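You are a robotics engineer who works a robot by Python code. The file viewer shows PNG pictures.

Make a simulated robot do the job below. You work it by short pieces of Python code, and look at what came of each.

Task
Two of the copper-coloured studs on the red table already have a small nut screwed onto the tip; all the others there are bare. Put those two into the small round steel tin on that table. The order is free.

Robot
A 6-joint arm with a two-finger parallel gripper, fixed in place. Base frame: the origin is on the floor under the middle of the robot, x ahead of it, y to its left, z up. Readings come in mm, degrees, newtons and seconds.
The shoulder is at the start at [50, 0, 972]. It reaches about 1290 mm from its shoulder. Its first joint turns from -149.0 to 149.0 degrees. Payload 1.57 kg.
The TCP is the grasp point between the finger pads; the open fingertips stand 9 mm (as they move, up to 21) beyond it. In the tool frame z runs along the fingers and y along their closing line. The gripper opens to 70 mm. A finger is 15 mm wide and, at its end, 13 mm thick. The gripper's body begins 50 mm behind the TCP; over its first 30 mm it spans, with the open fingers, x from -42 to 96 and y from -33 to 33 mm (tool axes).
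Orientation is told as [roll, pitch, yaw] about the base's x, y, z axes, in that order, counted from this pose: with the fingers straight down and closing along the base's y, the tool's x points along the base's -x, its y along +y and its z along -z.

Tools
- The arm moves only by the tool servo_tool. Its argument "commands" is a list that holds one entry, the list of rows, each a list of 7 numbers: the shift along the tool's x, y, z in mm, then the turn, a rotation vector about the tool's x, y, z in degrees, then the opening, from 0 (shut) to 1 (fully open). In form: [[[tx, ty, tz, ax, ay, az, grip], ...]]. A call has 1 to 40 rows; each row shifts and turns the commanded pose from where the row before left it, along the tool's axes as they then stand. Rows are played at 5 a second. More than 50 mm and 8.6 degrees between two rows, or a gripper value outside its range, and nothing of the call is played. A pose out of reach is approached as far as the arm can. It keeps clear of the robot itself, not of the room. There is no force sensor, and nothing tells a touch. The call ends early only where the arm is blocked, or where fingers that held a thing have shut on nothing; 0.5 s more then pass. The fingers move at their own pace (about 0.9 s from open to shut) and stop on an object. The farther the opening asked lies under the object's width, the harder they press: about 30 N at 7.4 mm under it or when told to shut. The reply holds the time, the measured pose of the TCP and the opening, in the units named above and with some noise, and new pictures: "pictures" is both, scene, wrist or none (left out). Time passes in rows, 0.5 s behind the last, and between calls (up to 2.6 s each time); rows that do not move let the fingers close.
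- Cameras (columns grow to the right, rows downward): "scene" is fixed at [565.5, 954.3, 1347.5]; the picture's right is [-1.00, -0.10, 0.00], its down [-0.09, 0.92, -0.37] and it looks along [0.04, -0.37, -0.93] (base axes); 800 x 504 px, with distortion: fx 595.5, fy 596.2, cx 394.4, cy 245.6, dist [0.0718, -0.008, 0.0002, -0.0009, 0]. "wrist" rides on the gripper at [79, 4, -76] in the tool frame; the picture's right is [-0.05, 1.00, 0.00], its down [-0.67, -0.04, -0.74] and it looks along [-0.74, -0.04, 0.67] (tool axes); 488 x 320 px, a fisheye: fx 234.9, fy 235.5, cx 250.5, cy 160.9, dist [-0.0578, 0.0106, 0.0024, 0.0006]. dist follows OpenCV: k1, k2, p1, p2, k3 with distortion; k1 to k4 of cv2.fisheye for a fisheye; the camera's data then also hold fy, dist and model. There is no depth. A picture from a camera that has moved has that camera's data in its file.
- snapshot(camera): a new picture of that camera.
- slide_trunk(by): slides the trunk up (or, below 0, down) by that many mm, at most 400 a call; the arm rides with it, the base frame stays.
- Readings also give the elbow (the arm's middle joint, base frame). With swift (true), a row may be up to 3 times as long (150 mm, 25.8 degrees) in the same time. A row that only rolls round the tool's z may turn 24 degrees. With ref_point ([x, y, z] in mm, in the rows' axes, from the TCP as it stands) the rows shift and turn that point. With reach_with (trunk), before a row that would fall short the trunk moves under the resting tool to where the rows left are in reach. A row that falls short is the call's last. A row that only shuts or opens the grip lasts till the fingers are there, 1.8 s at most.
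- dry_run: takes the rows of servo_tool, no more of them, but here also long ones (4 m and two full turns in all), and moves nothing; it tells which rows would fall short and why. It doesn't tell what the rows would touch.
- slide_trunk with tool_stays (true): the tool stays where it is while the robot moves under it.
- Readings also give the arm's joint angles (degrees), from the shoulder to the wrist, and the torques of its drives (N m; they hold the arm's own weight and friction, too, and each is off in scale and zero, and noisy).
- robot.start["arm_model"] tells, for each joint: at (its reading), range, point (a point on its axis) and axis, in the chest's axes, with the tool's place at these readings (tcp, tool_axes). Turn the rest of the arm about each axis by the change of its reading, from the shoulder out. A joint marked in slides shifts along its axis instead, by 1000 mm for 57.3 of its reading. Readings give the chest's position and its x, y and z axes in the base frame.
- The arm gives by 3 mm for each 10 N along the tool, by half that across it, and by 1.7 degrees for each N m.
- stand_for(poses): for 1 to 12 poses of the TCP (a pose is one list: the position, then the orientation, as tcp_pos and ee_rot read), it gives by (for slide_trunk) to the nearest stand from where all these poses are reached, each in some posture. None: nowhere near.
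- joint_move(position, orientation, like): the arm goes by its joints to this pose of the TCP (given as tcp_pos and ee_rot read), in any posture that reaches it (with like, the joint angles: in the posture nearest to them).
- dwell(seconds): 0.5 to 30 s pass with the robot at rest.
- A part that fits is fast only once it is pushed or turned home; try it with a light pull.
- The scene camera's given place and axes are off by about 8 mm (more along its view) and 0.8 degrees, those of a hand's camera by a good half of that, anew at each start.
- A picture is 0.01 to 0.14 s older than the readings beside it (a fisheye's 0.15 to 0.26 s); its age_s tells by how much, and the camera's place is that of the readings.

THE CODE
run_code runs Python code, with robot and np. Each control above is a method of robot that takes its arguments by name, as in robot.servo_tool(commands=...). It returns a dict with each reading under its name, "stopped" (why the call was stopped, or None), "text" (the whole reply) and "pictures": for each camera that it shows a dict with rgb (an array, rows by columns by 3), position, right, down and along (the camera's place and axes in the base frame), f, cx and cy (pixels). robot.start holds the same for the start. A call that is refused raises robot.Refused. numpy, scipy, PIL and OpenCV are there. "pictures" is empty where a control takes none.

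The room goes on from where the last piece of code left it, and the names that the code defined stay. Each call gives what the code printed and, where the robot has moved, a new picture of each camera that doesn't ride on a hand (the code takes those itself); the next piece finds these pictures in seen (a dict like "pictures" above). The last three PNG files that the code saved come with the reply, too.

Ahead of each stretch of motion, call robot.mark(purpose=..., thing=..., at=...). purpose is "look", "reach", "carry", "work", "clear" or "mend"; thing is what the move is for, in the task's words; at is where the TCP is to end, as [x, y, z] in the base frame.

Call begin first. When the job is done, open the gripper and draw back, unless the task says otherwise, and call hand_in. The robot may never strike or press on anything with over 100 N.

Request:
begin()

```text
The code runs in /workdir/runs/start0.
clock: 0.0
tcp_pos: [386.4, 504.6, 786.7]
ee_rot: [0.0, 0.0, 0.0]
gripper_width: 69.8
joint angles: [-56.4, 0.0, 4.3, 3.0, 0.0, -90.0, 56.3]
joint torques: [0.07, -0.03, 0.03, -0.07, 0.01, -0.02, 0.0]
elbow: [333.8, 423.4, 973.0]
trunk travel left (down, up): [-467.0, 503.0]
chest position: [-0.2, -0.9, 972.1]
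chest axes: [[1.0, 0.0, 0.0], [0.0, 1.0, -0.0001], [0.0, 0.0001, 1.0]]
at 0 s; pictures: scene
```

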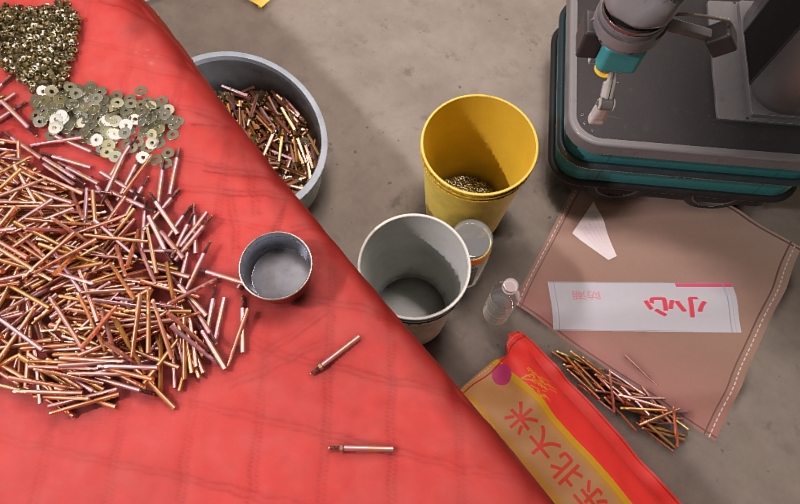

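```python
from PIL import Image
import cv2
s=robot.start
print({k:v for k,v in s.items() if k not in('pictures',)})
p=s['pictures']['scene']
print({k:v for k,v in p.items() if k!='rgb'})
im=Image.fromarray(p['rgb'])
im.crop((180,200,440,480)).resize((1040,1120),Image.LANCZOS).save('a.png')
im.crop((0,100,280,430)).resize((1120,1320),Image.LANCZOS).save('b.png')
w=robot.snapshot(camera='wrist')
pw=w['pictures']['wrist']
print({k:v for k,v in pw.items() if k!='rgb'})
Image.fromarray(pw['rgb']).resize((976,640),Image.LANCZOS).save('c.png')
```

```text
{'stopped': None, 'text': 'clock: 0.0\ntcp_pos: [386.4, 504.6, 786.7]\nee_rot: [0.0, 0.0, 0.0]\ngripper_width: 69.8\njoint angles: [-56.4, 0.0, 4.3, 3.0, 0.0, -90.0, 56.3]\njoint torques: [0.07, -0.03, 0.03, -0.07, 0.01, -0.02, 0.0]\nelbow: [333.8, 423.4, 973.0]\ntrunk travel left (down, up): [-467.0, 503.0]\nchest position: [-0.2, -0.9, 972.1]\nchest axes: [[1.0, 0.0, 0.0], [0.0, 1.0, -0.0001], [0.0, 0.0001, 1.0]]', 'clock': 0.0, 'tcp_pos': [386.4, 504.6, 786.7], 'ee_rot': [0.0, 0.0, 0.0], 'gripper_width': 69.8, 'joint angles': [-56.4, 0.0, 4.3, 3.0, 0.0, -90.0, 56.3], 'joint torques': [0.07, -0.03, 0.03, -0.07, 0.01, -0.02, 0.0], 'elbow': [333.8, 423.4, 973.0], 'trunk travel left (down, up)': [-467.0, 503.0], 'chest position': [-0.2, -0.9, 972.1], 'chest axes': [[1.0, 0.0, 0.0], [0.0, 1.0, -0.0001], [0.0, 0.0001, 1.0]], 'arm_model': {'at': [-56.35, 0.0, 4.32, 2.96, 0.0, -89.99, 56.35], 'range': [[-147.0, 147.0], [0.0, 0.0], [0.0, 18.0], [0.0, 18.0], [-164.0, 164.0], [-115.0, 115.0], [-172.0, 172.0]], 'point': [[50.0, -0.1, -109.8], [50.0, -0.1, 0.2], [291.2, 362.3, 0.2], [331.0, 422.0, 0.2], [331.0, 422.0, 0.2], [386.4, 505.3, 0.2], [386.4, 505.3, -64.8]], 'axis': [[0.0, 0.0001, -1.0], [0.0, 0.0, 0.0], [0.5541, 0.8324, 0.0001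], [0.5541, 0.8324, 0.0001], [0.5541, 0.8324, 0.0001], [0.8324, -0.5541, -0.0001], [0.0, 0.0002, -1.0]], 'slides': [False, False, True, True, False, False, False], 'tcp': [386.4, 505.3, -185.9], 'tool_axes': [[-1.0, 0.0, 0.0], [0.0, 1.0, 0.0002], [0.0, 0.0002, -1.0]]}}
{'position': array([ 565.5,  954.3, 1347.5]), 'right': array([-0.9954, -0.0961,  0.    ]), 'down': array([-0.0892,  0.9235, -0.3731]), 'along': array([ 0.0359, -0.3713, -0.9278]), 'f': 595.5, 'cx': 394.4, 'cy': 245.6, 'fy': 596.2, 'dist': array([ 0.0718, -0.008 ,  0.0002, -0.0009,  0.    ]), 'model': 'radial', 'age_s': 0.015}
{'position': array([307.6, 511. , 862.3]), 'right': array([ 5.480e-02,  9.985e-01, -7.000e-04]), 'down': array([ 0.6654, -0.036 ,  0.7456]), 'along': array([ 0.7445, -0.0413, -0.6664]), 'f': 234.9, 'cx': 250.5, 'cy': 160.9, 'fy': 235.5, 'dist': array([-0.0578,  0.0106,  0.0024,  0.0006]), 'model': 'fisheye', 'age_s': 0.217}
at 0 s; pictures: a.png, b.png, c.png
```

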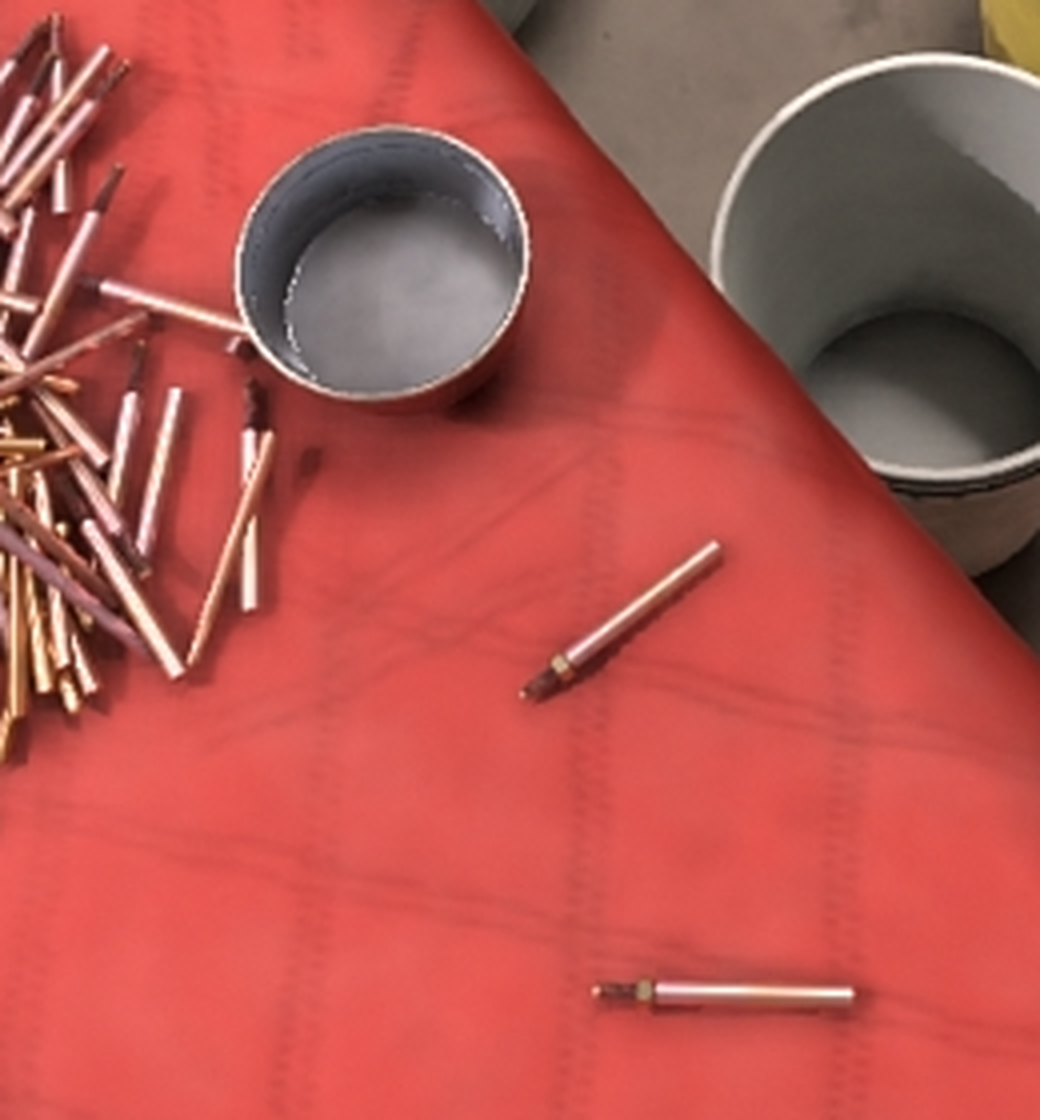

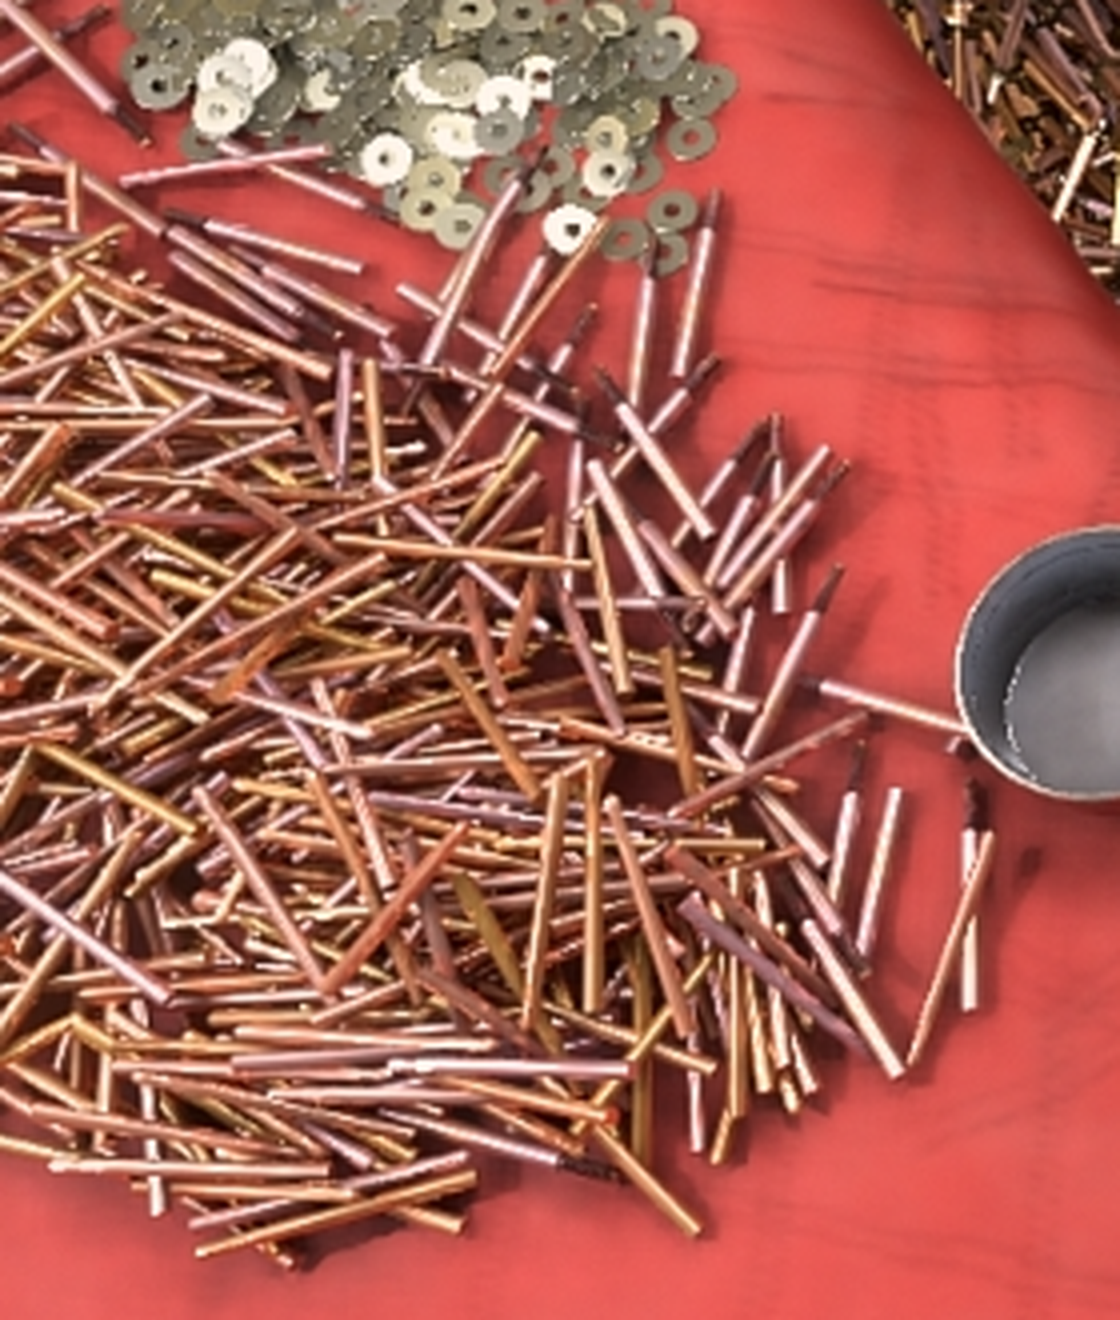

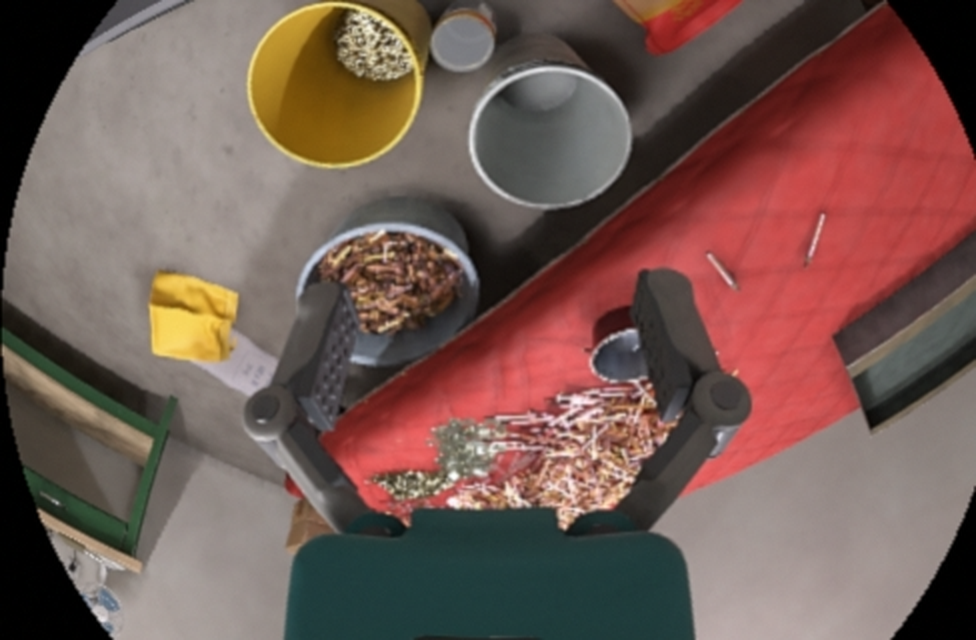

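```python
def ray(p,uv):
    K=np.array([[p['f'],0,p['cx']],[0,p['fy'],p['cy']],[0,0,1.]])
    pts=np.array(uv,float).reshape(-1,1,2)
    if p['model']=='fisheye': n=cv2.fisheye.undistortPoints(pts,K,np.array(p['dist'],float))
    else: n=cv2.undistortPoints(pts,K,np.array(p['dist'],float))
    n=n.reshape(-1,2)
    d=n[:,:1]*p['right']+n[:,1:]*p['down']+p['along']
    d/=np.linalg.norm(d,axis=1,keepdims=True)
    return d.squeeze()
def proj(p,X):
    X=np.array(X,float).reshape(-1,3)-p['position']
    c=np.stack([X@p['right'],X@p['down'],X@p['along']],1)
    K=np.array([[p['f'],0,p['cx']],[0,p['fy'],p['cy']],[0,0,1.]])
    if p['model']=='fisheye': u,_=cv2.fisheye.projectPoints(c.reshape(-1,1,3),np.zeros(3),np.zeros(3),K,np.array(p['dist'],float))
    else: u,_=cv2.projectPoints(c,np.zeros(3),np.zeros(3),K,np.array(p['dist'],float))
    return u.reshape(-1,2).squeeze()
def tri(obs):
    A=np.zeros((3,3));b=np.zeros(3);L=[]
    for p,uv in obs:
        d=ray(p,uv);M=np.eye(3)-np.outer(d,d);A+=M;b+=M@p['position'];L.append((M,p['position']))
    X=np.linalg.solve(A,b)
    return X,[round(float(np.linalg.norm(M@(X-o))),1) for M,o in L]
def onz(p,uv,z):
    d=ray(p,uv); return p['position']+d*((z-p['position'][2])/d[...,2:3])
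def zoom(p,box,k,name):
    Image.fromarray(p['rgb']).crop(box).resize(((box[2]-box[0])*k,(box[3]-box[1])*k),Image.BICUBIC).save(name)
ps0=p; pw0=pw
for n,a,b in [('A tip',(310,373.3),(368,144)),('A end',(359,336),(354,126)),('B tip',(327.8,447.5),(403,131.5)),('B end',(393,448.2),(410.5,106.5))]:
    print(n,tri([(ps0,a),(pw0,b)]))
zoom(pw0,(280,90,430,210),8,'a.png')
zoom(ps0,(295,320,405,465),8,'b.png')
zoom(ps0,(225,220,325,320),10,'c.png')
```

```text
A tip (array([709.80021202, 806.84851876, 451.88517781]), [6.1, 6.1])
A end (array([644.04266464, 744.89483875, 455.68028185]), [6.6, 6.6])
B tip (array([666.81542819, 909.23774078, 451.12502932]), [3.0, 3.0])
B end (array([577.93492247, 899.72424326, 452.54828938]), [6.7, 6.7])
at 0 s; pictures: a.png, b.png, c.png
```

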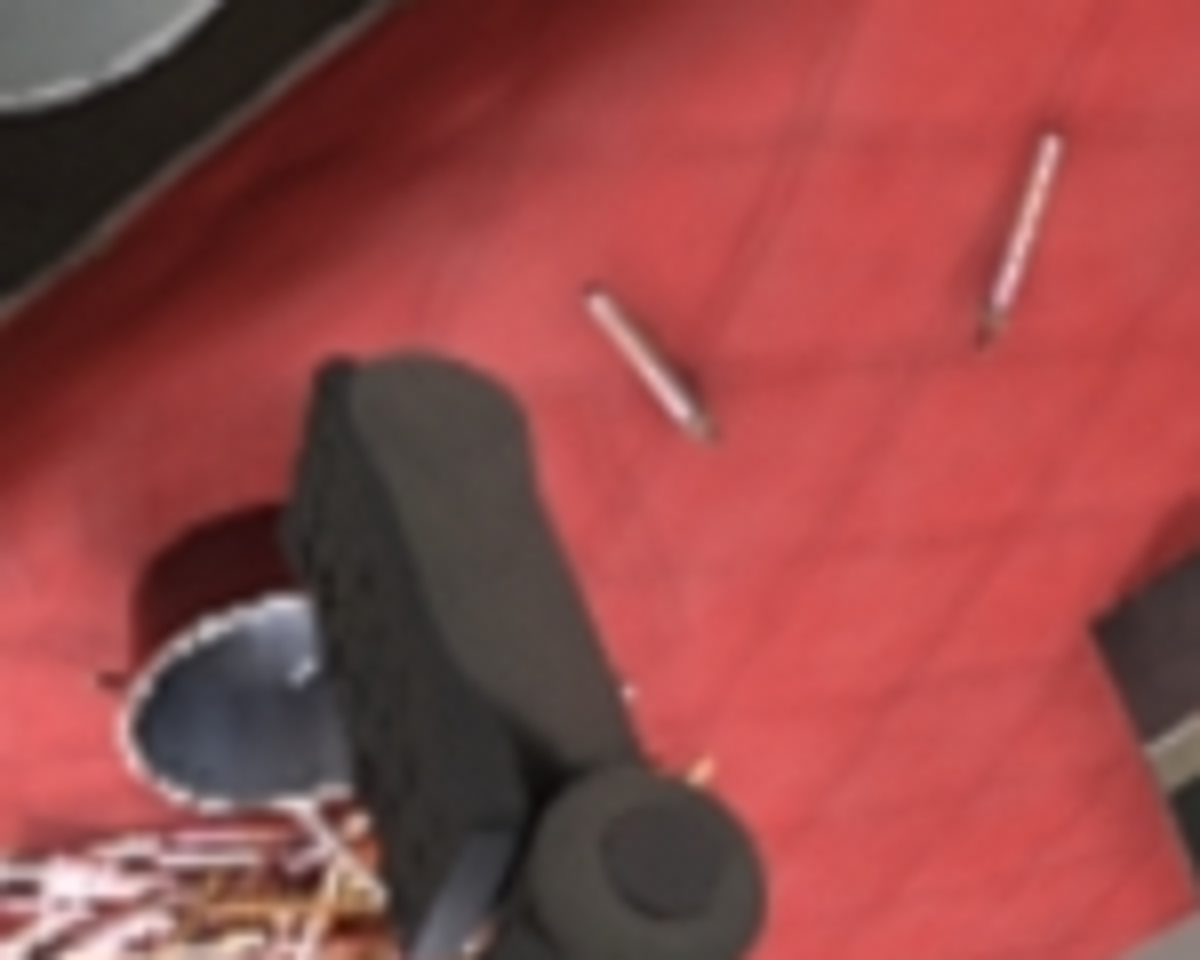

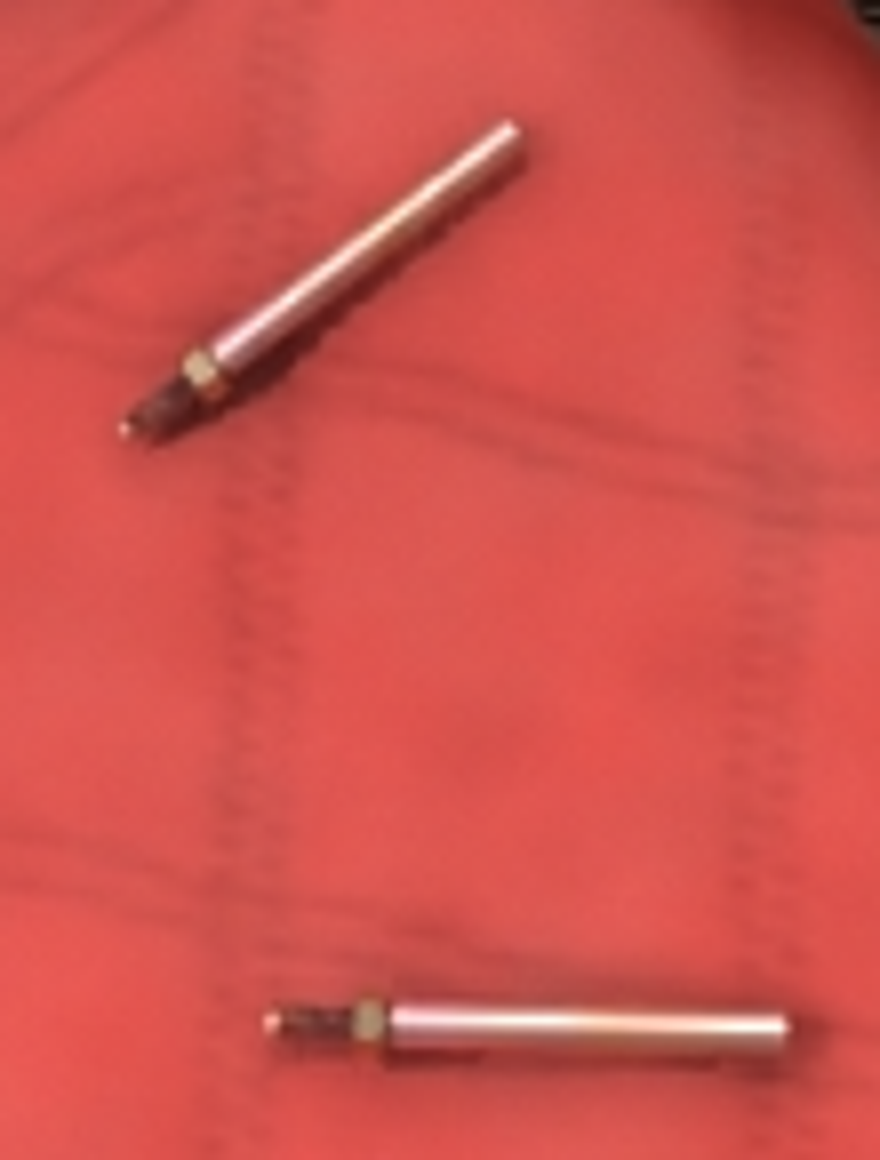

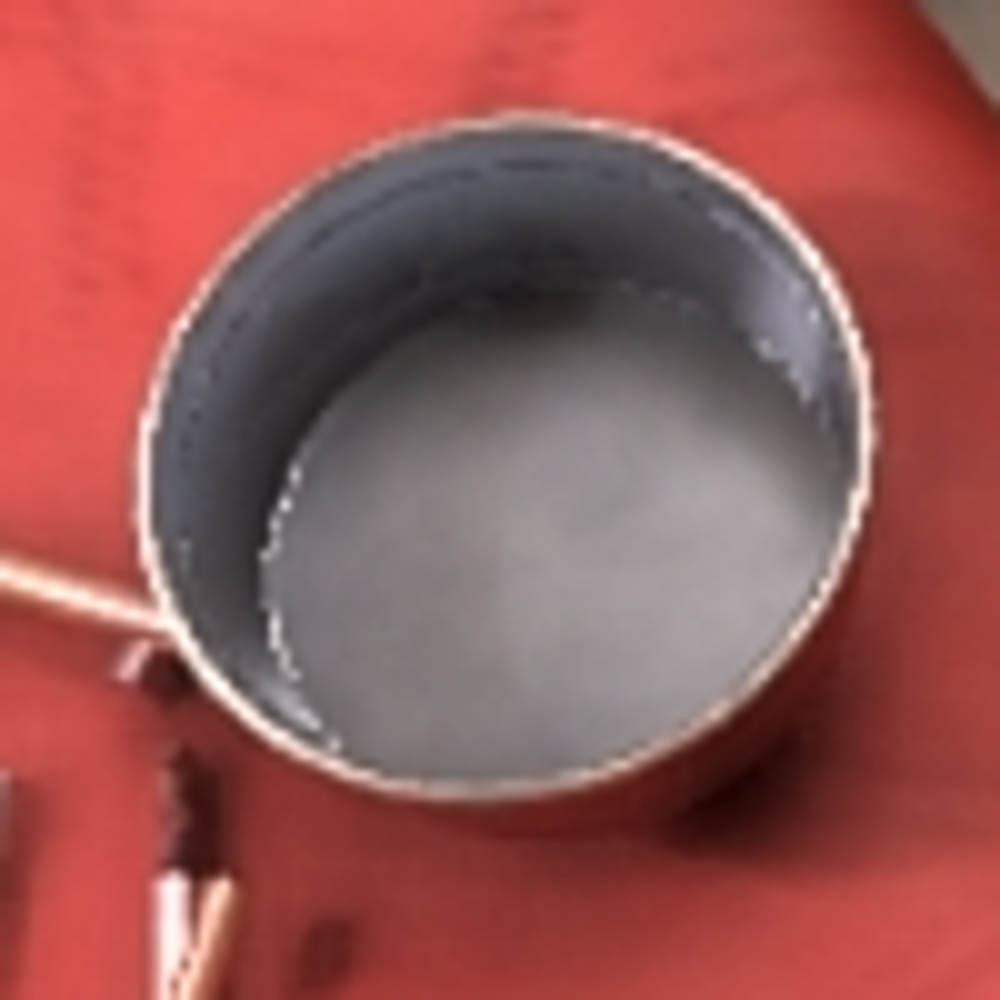

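```python
from scipy.spatial.transform import Rotation as Rot, Slerp
from scipy.optimize import least_squares
R0=np.diag([-1.,1,-1])
def Rof(rpy): return Rot.from_euler('xyz',rpy,degrees=True).as_matrix()@R0
def px(box,k,pts): return (np.array(pts,float)/k)+np.array(box[:2])-0.5
rim_s=px((225,220),10,[(530,120),(680,150),(800,255),(865,420),(830,585),(720,715),(600,775),(470,795),(330,765),(200,665),(145,500),(180,330),(290,200),(400,140)])
rim_w=px((280,90),8,[(290,598),(215,625),(155,675),(126,730),(150,778),(215,806),(290,803),(345,790)])
def res(x):
    r=[]
    for p_,pts in((ps0,rim_s),(pw0,rim_w)):
        P=onz(p_,pts,x[2]); r+=list(np.linalg.norm(P[:,:2]-x[:2],axis=1)-x[3])
    return r
f=least_squares(res,[755,690,510,54]);print(f.x,np.round(f.fun,1))
for z in (490,500,510,520):
    P=onz(ps0,rim_s,z); g=least_squares(lambda x:np.linalg.norm(P[:,:2]-x[:2],axis=1)-x[2],[750,690,50]);print(z,g.x)
def rows_between(poses,grips):
    rows=[]
    for (p0,Ra),(p1,Rb),g in zip(poses[:-1],poses[1:],grips):
        t=Ra.T@(np.array(p1)-np.array(p0)); a=Rot.from_matrix(Ra.T@Rb).as_rotvec(degrees=True)
        rows.append([*map(float,t),*map(float,a),float(g)])
    return rows
cur=(np.array(s['tcp_pos']),Rof(s['ee_rot']))
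r=rows_between([cur,(np.array([677,776,560]),Rof([0,0,43]))],[0.5])
print(robot.dry_run(commands=[r])['text'])
r=rows_between([cur,(np.array([677,776,786]),Rof([0,0,43])),(np.array([677,776,760]),Rof([0,0,43])),(np.array([677,776,730]),Rof([0,0,43])),(np.array([677,776,700]),Rof([0,0,43])),(np.array([677,776,650]),Rof([0,0,43]))],[0.5]*5)
print(robot.dry_run(commands=[r])['text'])
print(robot.stand_for(poses=[[677,776,560,0,0,43],[677,776,470,0,0,43],[622,905,470,0,0,6],[755,690,560,0,0,43]])['text'])
```

```text
[774.90608928 662.44811412 507.48831174  55.83101285] [-5.5 -4.2 -3.7 -0.7  1.1  1.8  1.5  1.1  0.2 -1.2 -3.7 -4.9 -5.7 -5.5
 -1.6  1.2  3.7  8.7  9.4  7.5  1.7 -1.2]
490 [777.21892205 659.62288118  54.75899681]
500 [774.7498967  663.05934905  54.12040793]
510 [772.28087136 666.49581691  53.48181904]
520 [769.81184602 669.93228478  52.84323016]
would fall short: row 1 (row 1: the arm can't take that pose from this posture; short by 455.0 mm and 43.0 degrees; no clear posture reaches the last pose from here; with reach_with the robot looks for a place from which the rows are in reach)
would fall short: row 2, 3, 4, 5 (row 2: the arm can't take that pose from this posture; short by 27.0 mm and 0.0 degrees; no clear posture reaches the last pose from here; with reach_with the robot looks for a place from which the rows are in reach)
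by: None
at 0 s; pictures: scene
```

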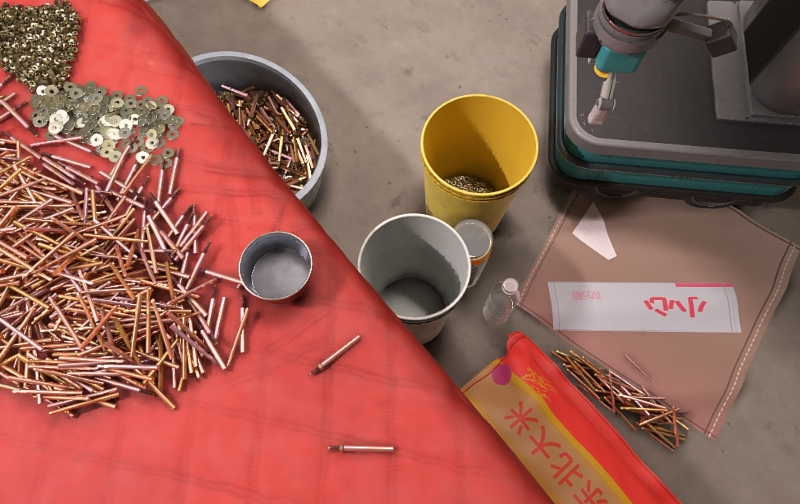

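```python
for P in ([677,776,560,0,0,43],[677,776,470,0,0,43],[622,905,470,0,0,6],[772,668,560,0,0,43]):
    print(P,robot.stand_for(poses=[P])['text'])
for dz in (0,-2,-5,-10,10):
    r=rows_between([cur,(np.array([677,776,786.7+dz]),Rof([0,0,43]))],[0.5])
    print(dz,robot.dry_run(commands=[r])['text'])
import inspect
print([m for m in dir(robot) if not m.startswith('_')])
```

```text
[677, 776, 560, 0, 0, 43] by: None
[677, 776, 470, 0, 0, 43] by: None
[622, 905, 470, 0, 0, 6] by: None
[772, 668, 560, 0, 0, 43] by: None
0 every row is in reach
-2 would fall short: row 1 (row 1: the arm can't take that pose from this posture; short by 136.0 mm and 15.0 degrees; no clear posture reaches the last pose from here; with reach_with the robot looks for a place from which the rows are in reach)
-5 would fall short: row 1 (row 1: the arm can't take that pose from this posture; short by 211.0 mm and 23.0 degrees; no clear posture reaches the last pose from here; with reach_with the robot looks for a place from which the rows are in reach)
-10 would fall short: row 1 (row 1: the arm can't take that pose from this posture; short by 287.0 mm and 31.0 degrees; no clear posture reaches the last pose from here; with reach_with the robot looks for a place from which the rows are in reach)
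10 would fall short: row 1 (row 1: the arm can't take that pose from this posture; short by 335.0 mm and 36.0 degrees; no clear posture reaches the last pose from here; with reach_with the robot looks for a place from which the rows are in reach)
['Refused', 'start']
at 0 s; pictures: scene
```

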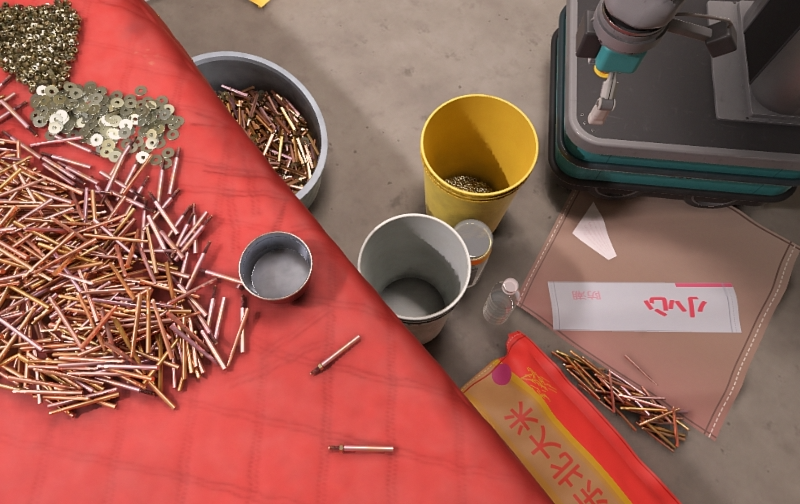

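```python
for dz in (0,-50,-100,-200,-225,-250,-300):
    print(dz,robot.stand_for(poses=[[677,776,786.7+dz,0,0,43]])['text'])
z=786.7
r=rows_between([cur,(np.array([677,776,z]),Rof([0,0,43])),(np.array([772,668,z]),Rof([0,0,43])),(np.array([622,905,z]),Rof([0,0,6])),(np.array([772,668,z]),Rof([0,0,30]))],[0.5]*4)
print(robot.dry_run(commands=[r])['text'])
sA=px((295,320),8,[(122,431),(515,128),(218,358)]); sB=px((295,320),8,[(266,1021),(790,1029),(388,1023)])
wA=px((280,90),8,[(716,441),(589,292),(696,421)]); wB=px((280,90),8,[(982,348),(1053,133),(1000,312)])
for a,b in list(zip(sA,wA))+list(zip(sB,wB)): print(tri([(ps0,a),(pw0,b)]), onz(ps0,a,454).round(1), onz(pw0,b,454).round(1))
```

```text
0 by: 0.0
-50 by: None
-100 by: -100.0
-200 by: -200.0
-225 by: None
-250 by: None
-300 by: -300.0
would fall short: row 3 (row 3: the arm can't take that pose from this posture; short by 71.0 mm and 9.0 degrees; another posture of the arm reaches the last pose; with reach_with the robot looks for a place from which the rows are in reach)
(array([709.17230574, 807.98386752, 455.45678655]), [5.5, 5.5]) [705.3 811.7 454. ] [715.8 806.2 454. ]
(array([644.75789585, 743.49252613, 454.37519321]), [7.0, 7.0]) [639.7 748.5 454. ] [651.3 739.8 454. ]
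(array([693.31148237, 793.43554534, 461.24704109]), [6.5, 6.5]) [689.6 796.8 454. ] [706.3 795.1 454. ]
(array([668.32231849, 907.582872  , 453.60597521]), [5.1, 5.1]) [664.2 910.7 454. ] [672.5 904.7 454. ]
(array([576.84322883, 900.16296381, 453.3354858 ]), [5.8, 5.8]) [572.  903.4 454. ] [581.4 896.5 454. ]
(array([647.52797219, 905.44163479, 457.51247378]), [6.3, 6.3]) [642.8 909.1 454. ] [656.1 905.7 454. ]
at 0 s; pictures: scene
```

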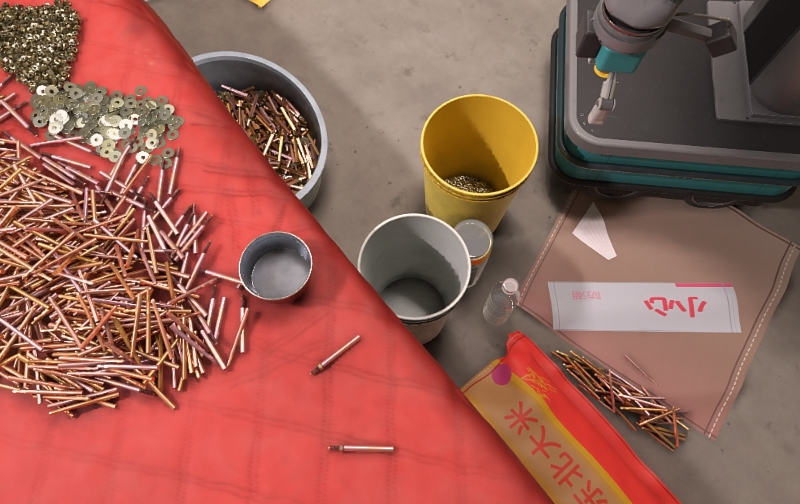

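```python
for x,y in ((622,905),(610,903),(600,902),(590,901),(580,900),(570,890)):
    r=rows_between([cur,(np.array([x,y,z]),Rof([0,0,6]))],[0.5])
    print(x,y,round(np.hypot(x-50,y)),robot.dry_run(commands=[r])['text'], robot.stand_for(poses=[[x,y,z,0,0,6]])['text'])
# in short rows
def line(a,b,n):
    sl=Slerp([0,1],Rot.from_matrix([a[1],b[1]]))
    return [(a[0]+(b[0]-a[0])*t,sl(t).as_matrix()) for t in np.linspace(0,1,n+1)]
L=line(cur,(np.array([640,935,z]),Rof([0,0,6])),40)
print(robot.dry_run(commands=[rows_between(L,[.5]*40)])['text'])
print([(i,round(np.hypot(q[0][0]-50,q[0][1]))) for i,q in enumerate(L)][30:])
```

```text
622 905 1071 every row is in reach by: None
610 903 1063 every row is in reach by: None
600 902 1056 every row is in reach by: None
590 901 1050 every row is in reach by: None
580 900 1044 every row is in reach by: None
570 890 1031 every row is in reach by: 0.0
every row is in reach
[(30, 981), (31, 993), (32, 1006), (33, 1018), (34, 1031), (35, 1043), (36, 1056), (37, 1068), (38, 1081), (39, 1093), (40, 1106)]
at 0 s; pictures: scene
```

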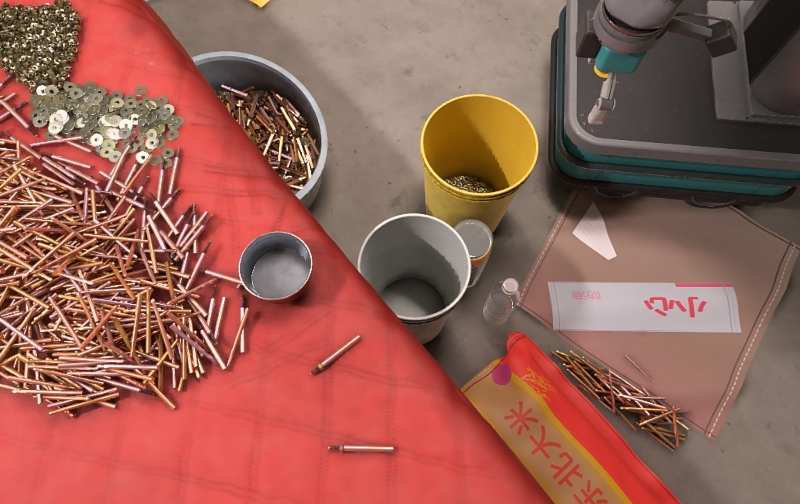

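```python
state={'r':s}
views=[]
def show(r):
    state['r']=r
    print({k:r.get(k) for k in('stopped','clock','tcp_pos','ee_rot','gripper_width','joint angles','joint torques','chest position')})
def level_rows(xy,yaw,g0,g1,step=40,rstep=7):
    r=state['r']; p0=np.array(r['tcp_pos']); y0=r['ee_rot'][2]
    p1=np.array([xy[0],xy[1],p0[2]])
    n=max(2,int(np.ceil(max(np.linalg.norm(p1-p0)/step,abs(yaw-y0)/rstep)*1.5)))
    t=np.linspace(0,1,n+1); t=3*t**2-2*t**3
    poses=[(p0+(p1-p0)*u,Rof([0,0,y0+(yaw-y0)*u])) for u in t]
    return rows_between(poses,[g1]*n if g0 is None else [g0+(g1-g0)*u for u in t[1:]])
def wsnap(n=4):
    rs=[robot.snapshot(camera='wrist') for _ in range(n)]
    p=dict(rs[-1]['pictures']['wrist'])
    p['rgb']=np.mean([q['pictures']['wrist']['rgb'] for q in rs],0).round().astype(np.uint8)
    p['tcp']=np.array(state['r']['tcp_pos']);p['rot']=np.array(state['r']['ee_rot']);p['w']=state['r']['gripper_width']
    views.append(p);return p
rows=level_rows((675,774),44.5,None,0.43)
print(len(rows),robot.dry_run(commands=[rows])['text'])
robot.mark(purpose='reach',thing='first stud with a nut',at=[675,774,472])
r=robot.servo_tool(commands=[rows],pictures='wrist');show(r)
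pw1=wsnap()
zoom(pw1,(0,0,488,320),2,'a.png')
```

```text
15 every row is in reach
{'stopped': None, 'clock': 2.9, 'tcp_pos': [631.8, 736.1, 785.8], 'ee_rot': [-0.1, 0.1, 37.4], 'gripper_width': 29.6, 'joint angles': [-51.7, 0.0, 13.8, 12.5, -0.1, -90.3, 14.2], 'joint torques': [-0.42, -0.04, -0.07, -0.16, -0.03, 0.07, 0.04], 'chest position': [-0.1, -0.9, 972.1]}
at 3 s; pictures: scene, a.png
```

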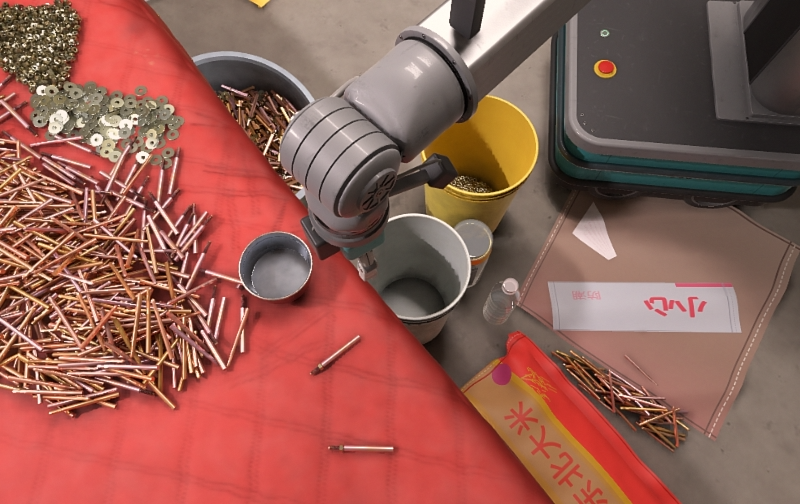

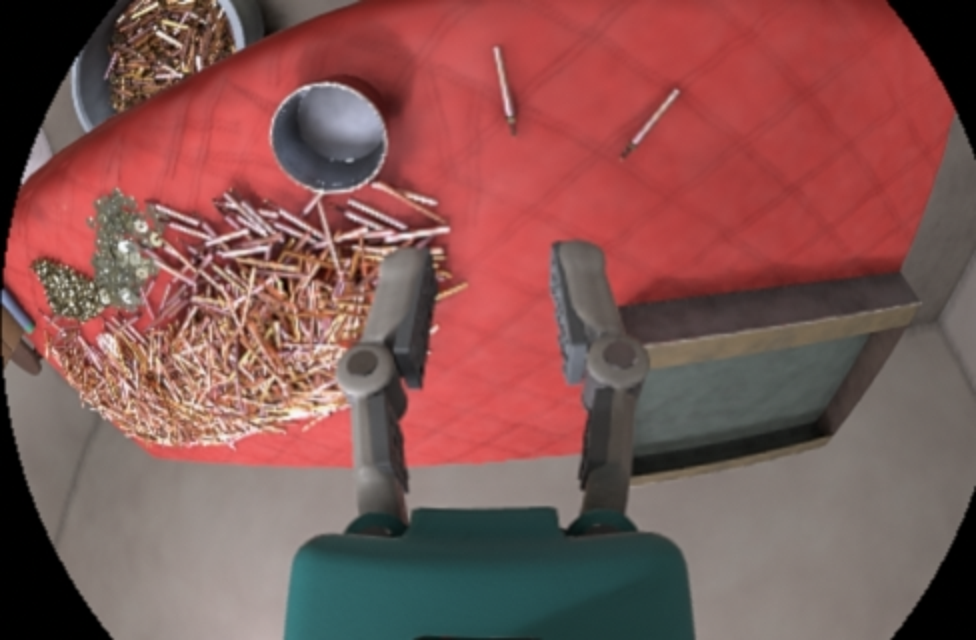

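```python
print(r['text'])
q=robot.snapshot(camera='wrist');print(q['text']);print({k:v for k,v in q['pictures']['wrist'].items() if k!='rgb'})
print(np.round(rows,2))
zoom(pw1,(225,10,355,95),9,'a.png')
zoom(pw1,(125,25,210,110),12,'b.png')
```

```text
clock: 2.9
tcp_pos: [631.8, 736.1, 785.8]
ee_rot: [-0.1, 0.1, 37.4]
gripper_width: 29.6
joint angles: [-51.7, 0.0, 13.8, 12.5, -0.1, -90.3, 14.2]
joint torques: [-0.42, -0.04, -0.07, -0.16, -0.03, 0.07, 0.04]
elbow: [568.8, 654.5, 969.5]
out of reach, approached as far as the arm can: row 12 (row 12: the arm can't take that pose from this posture; short by 19.0 mm and 2.0 degrees)
joints allow a turn about the tool's z of: [150.0, -180.0]
trunk travel left (down, up): [-467.0, 503.0]
chest position: [-0.1, -0.9, 972.1]
chest axes: [[1.0, 0.0, -0.0001], [0.0, 1.0, -0.0001], [0.0001, 0.0001, 1.0]]
taken
{'position': array([566.4, 693.7, 863.3]), 'right': array([-0.5649,  0.8251, -0.0037]), 'down': array([0.5509, 0.3806, 0.7427]), 'along': array([ 0.6142,  0.4176, -0.6696]), 'f': 234.9, 'cx': 250.5, 'cy': 160.9, 'fy': 235.5, 'dist': array([-0.0578,  0.0106,  0.0024,  0.0006]), 'model': 'fisheye', 'age_s': 0.201}
[[ -3.68   3.43   0.     0.     0.    -0.57   0.43]
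 [-10.44   9.56   0.     0.     0.    -1.6    0.43]
 [-16.54  14.31   0.     0.     0.    -2.47   0.43]
 [-22.09  17.51   0.     0.     0.    -3.18   0.43]
 [-27.04  19.09   0.     0.     0.    -3.73   0.43]
 [-31.22  19.13   0.     0.     0.    -4.13   0.43]
 [-34.39  17.8    0.     0.     0.    -4.36   0.43]
 [-36.29  15.4    0.     0.     0.    -4.44   0.43]
 [-36.71  12.32   0.     0.     0.    -4.36   0.43]
 [-35.5    8.98   0.     0.     0.    -4.13   0.43]
 [-32.6    5.79   0.     0.     0.    -3.73   0.43]
 [-28.02   3.11   0.     0.     0.    -3.18   0.43]
 [-21.84   1.2    0.     0.     0.    -2.47   0.43]
 [-14.15   0.17   0.     0.     0.    -1.6    0.43]
 [ -5.03  -0.08   0.     0.     0.    -0.57   0.43]]
at 3 s; pictures: a.png, b.png
```

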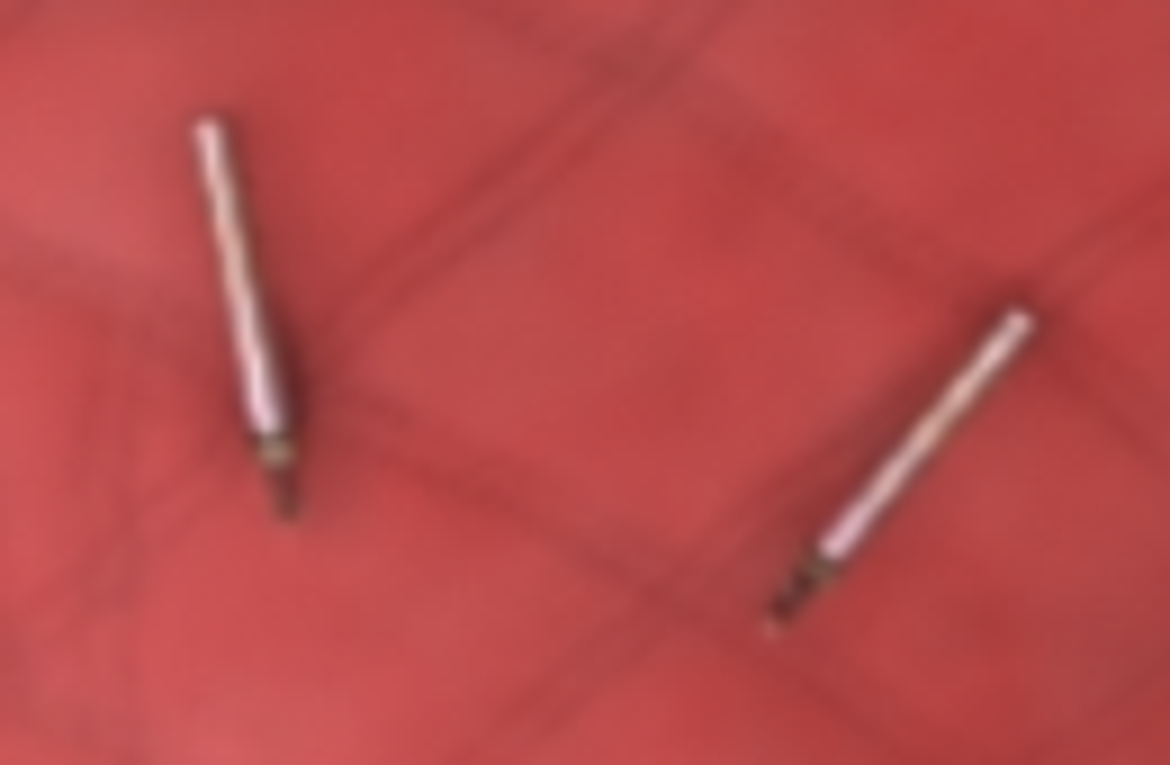

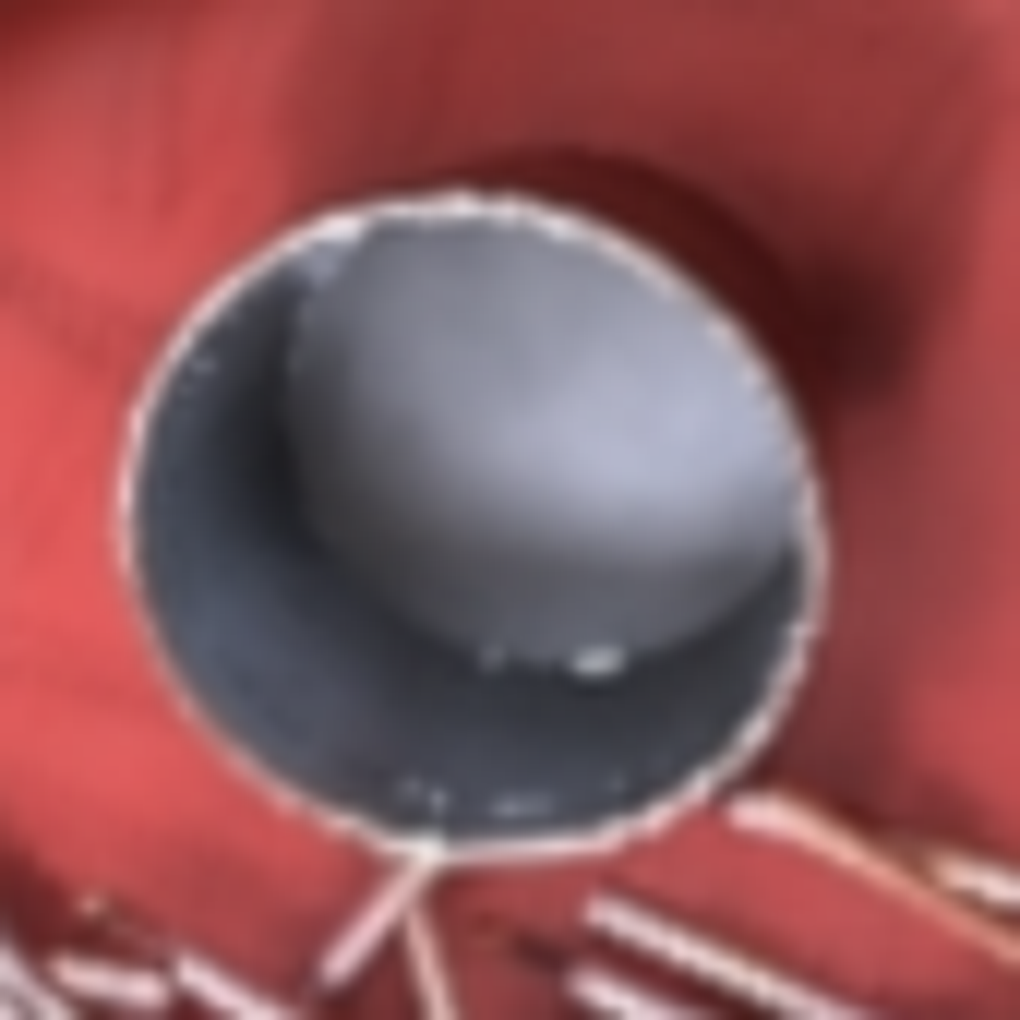

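```python
w1A=px((225,10),9,[(290,524),(205,119),(270,433)]); w1B=px((225,10),9,[(769,632),(1026,312),(828,558)])
for a,b,c in list(zip(sA,wA,w1A))+list(zip(sB,wB,w1B)): print(tri([(pw0,b),(pw1,c)]), tri([(ps0,a),(pw0,b),(pw1,c)]), onz(pw1,c,454).round(1))
robot.mark(purpose='reach',thing='first stud with a nut',at=[675,774,472])
r=robot.slide_trunk(by=-230);show(r);print(r['text'])
pw2=wsnap()
zoom(pw2,(0,0,488,320),3,'a.png')
```

```text
(array([721.50145024, 811.43516211, 447.75377948]), [0.9, 0.9]) (array([712.34015521, 808.7585221 , 455.72063593]), [7.8, 4.1, 5.4]) [718.7 810.4 454. ]
(array([654.44425498, 743.59689891, 449.27512871]), [1.4, 1.4]) (array([647.96546547, 744.00078218, 453.26117541]), [9.1, 5.4, 4.7]) [652.6 744.2 454. ]
(array([702.5299288 , 793.19044692, 457.49041163]), [0.6, 0.6]) (array([696.22513008, 793.41741722, 460.80635516]), [8.7, 4.5, 4.7]) [703.3 794.6 454. ]
(array([679.47491145, 913.73810812, 445.81026199]), [1.1, 1.1]) (array([671.36706711, 908.65552562, 453.83868904]), [7.4, 3.7, 5.3]) [676.7 910.4 454. ]
(array([581.945103  , 899.91293436, 452.44895675]), [1.7, 1.7]) (array([578.47896086, 900.86118865, 452.62798069]), [6.9, 4.9, 2.6]) [581.  900.8 454. ]
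(array([654.69766088, 906.13637255, 455.12318135]), [1.5, 1.5]) (array([649.82338415, 906.00504772, 457.0426788 ]), [8.0, 4.9, 3.7]) [654.2 908.1 454. ]
{'stopped': None, 'clock': 6.0, 'tcp_pos': [632.2, 736.4, 556.4], 'ee_rot': [0.0, 0.2, 37.3], 'gripper_width': 29.6, 'joint angles': [-51.7, 0.0, 13.8, 12.5, -0.1, -90.2, 14.2], 'joint torques': [0.32, -0.04, 0.17, 0.11, 0.01, -0.02, 0.0], 'chest position': [-0.1, -0.9, 742.5]}
clock: 6.0
tcp_pos: [632.2, 736.4, 556.4]
ee_rot: [0.0, 0.2, 37.3]
gripper_width: 29.6
joint angles: [-51.7, 0.0, 13.8, 12.5, -0.1, -90.2, 14.2]
joint torques: [0.32, -0.04, 0.17, 0.11, 0.01, -0.02, 0.0]
elbow: [570.7, 655.3, 742.6]
trunk travel left (down, up): [-237.0, 733.0]
chest position: [-0.1, -0.9, 742.5]
chest axes: [[1.0, 0.0, -0.0001], [0.0, 1.0, -0.0001], [0.0001, 0.0001, 1.0]]
at 6 s; pictures: scene, a.png
```

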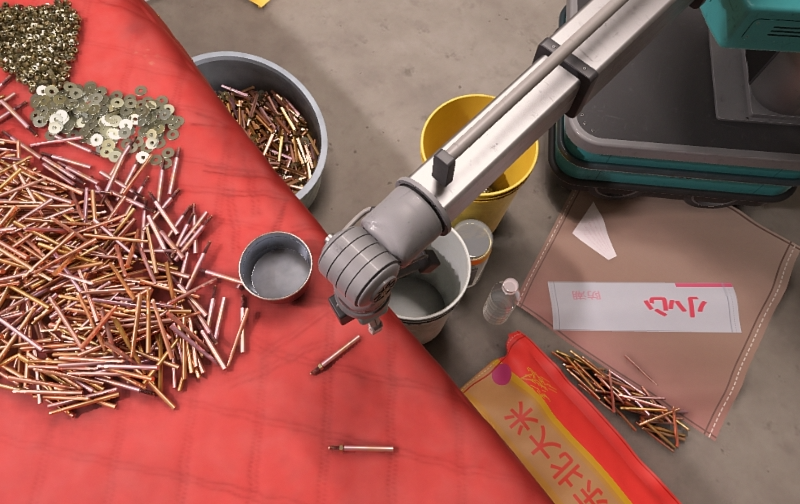

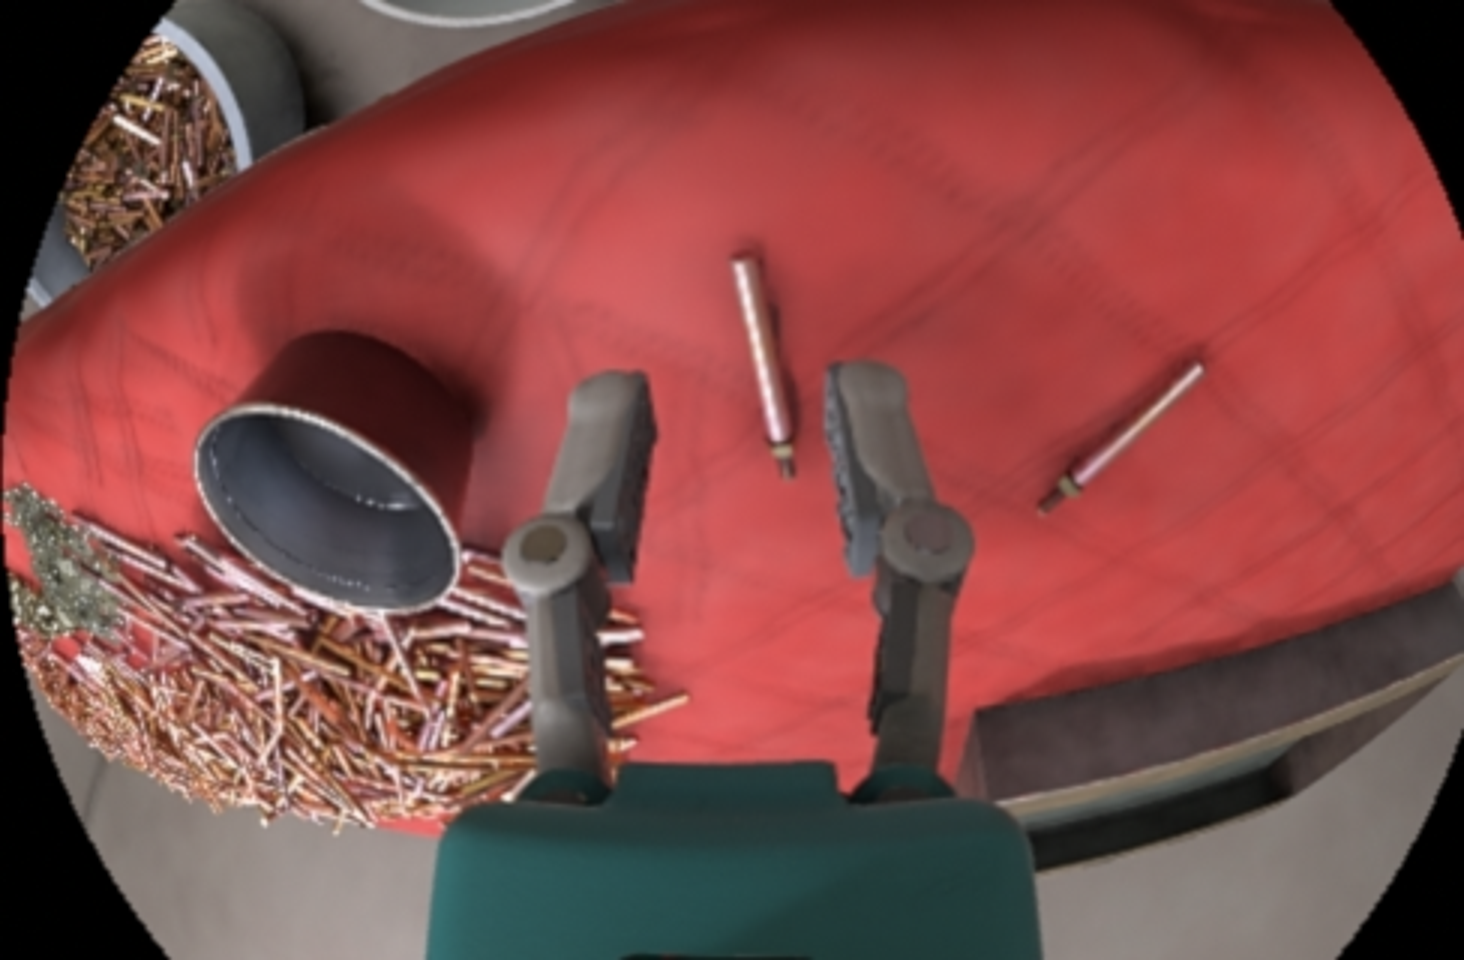

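```python
zoom(pw2,(175,70,325,200),8,'a.png')
zoom(pw2,(335,110,415,180),12,'b.png')
zoom(pw2,(55,100,170,215),9,'c.png')
print({k:v for k,v in pw2.items() if k!='rgb'})
for p_ in (pw0,pw2):
    tcp=np.array(s['tcp_pos']) if p_ is pw0 else p_['tcp']; R=Rof([0,0,0]) if p_ is pw0 else Rof(p_['rot'])
    print(R.T@(p_['position']-tcp),R.T@p_['right'],R.T@p_['down'],R.T@p_['along'])
R=Rof(pw2['rot'])
for zt in (17,19,21):
  for sy in(-1,1):
    print(zt,sy,[((proj(pw2,pw2['tcp']+R@np.array([sx*7.5,sy*14.8,zt]))+.5-[175,70])*8).round() for sx in (1,-1)])
```

```text
{'position': array([565.7, 691.4, 632.3]), 'right': array([-5.644e-01,  8.255e-01,  3.000e-04]), 'down': array([0.5534, 0.3781, 0.7421]), 'along': array([ 0.6125,  0.419 , -0.6702]), 'f': 234.9, 'cx': 250.5, 'cy': 160.9, 'fy': 235.5, 'dist': array([-0.0578,  0.0106,  0.0024,  0.0006]), 'model': 'fisheye', 'age_s': 0.203, 'tcp': array([632.2, 736.4, 556.4]), 'rot': array([ 0. ,  0.2, 37.3]), 'w': 29.6}
[ 78.8   6.4 -75.6] [-5.480e-02  9.985e-01  7.000e-04] [-0.6654 -0.036  -0.7456] [-0.7445 -0.0413  0.6664]
[ 80.43291652   4.50192198 -75.61969743] [-5.12768322e-02  9.98683212e-01 -4.78992465e-04] [-0.66674475 -0.03458546 -0.74443191] [-0.74347157 -0.03786451  0.66760887]
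17 -1 [array([362., 420.]), array([392., 590.])]
17 1 [array([831., 400.]), array([825., 574.])]
19 -1 [array([365., 400.]), array([394., 570.])]
19 1 [array([828., 381.]), array([822., 554.])]
21 -1 [array([368., 381.]), array([397., 551.])]
21 1 [array([825., 362.]), array([820., 534.])]
at 6 s; pictures: a.png, b.png, c.png
```

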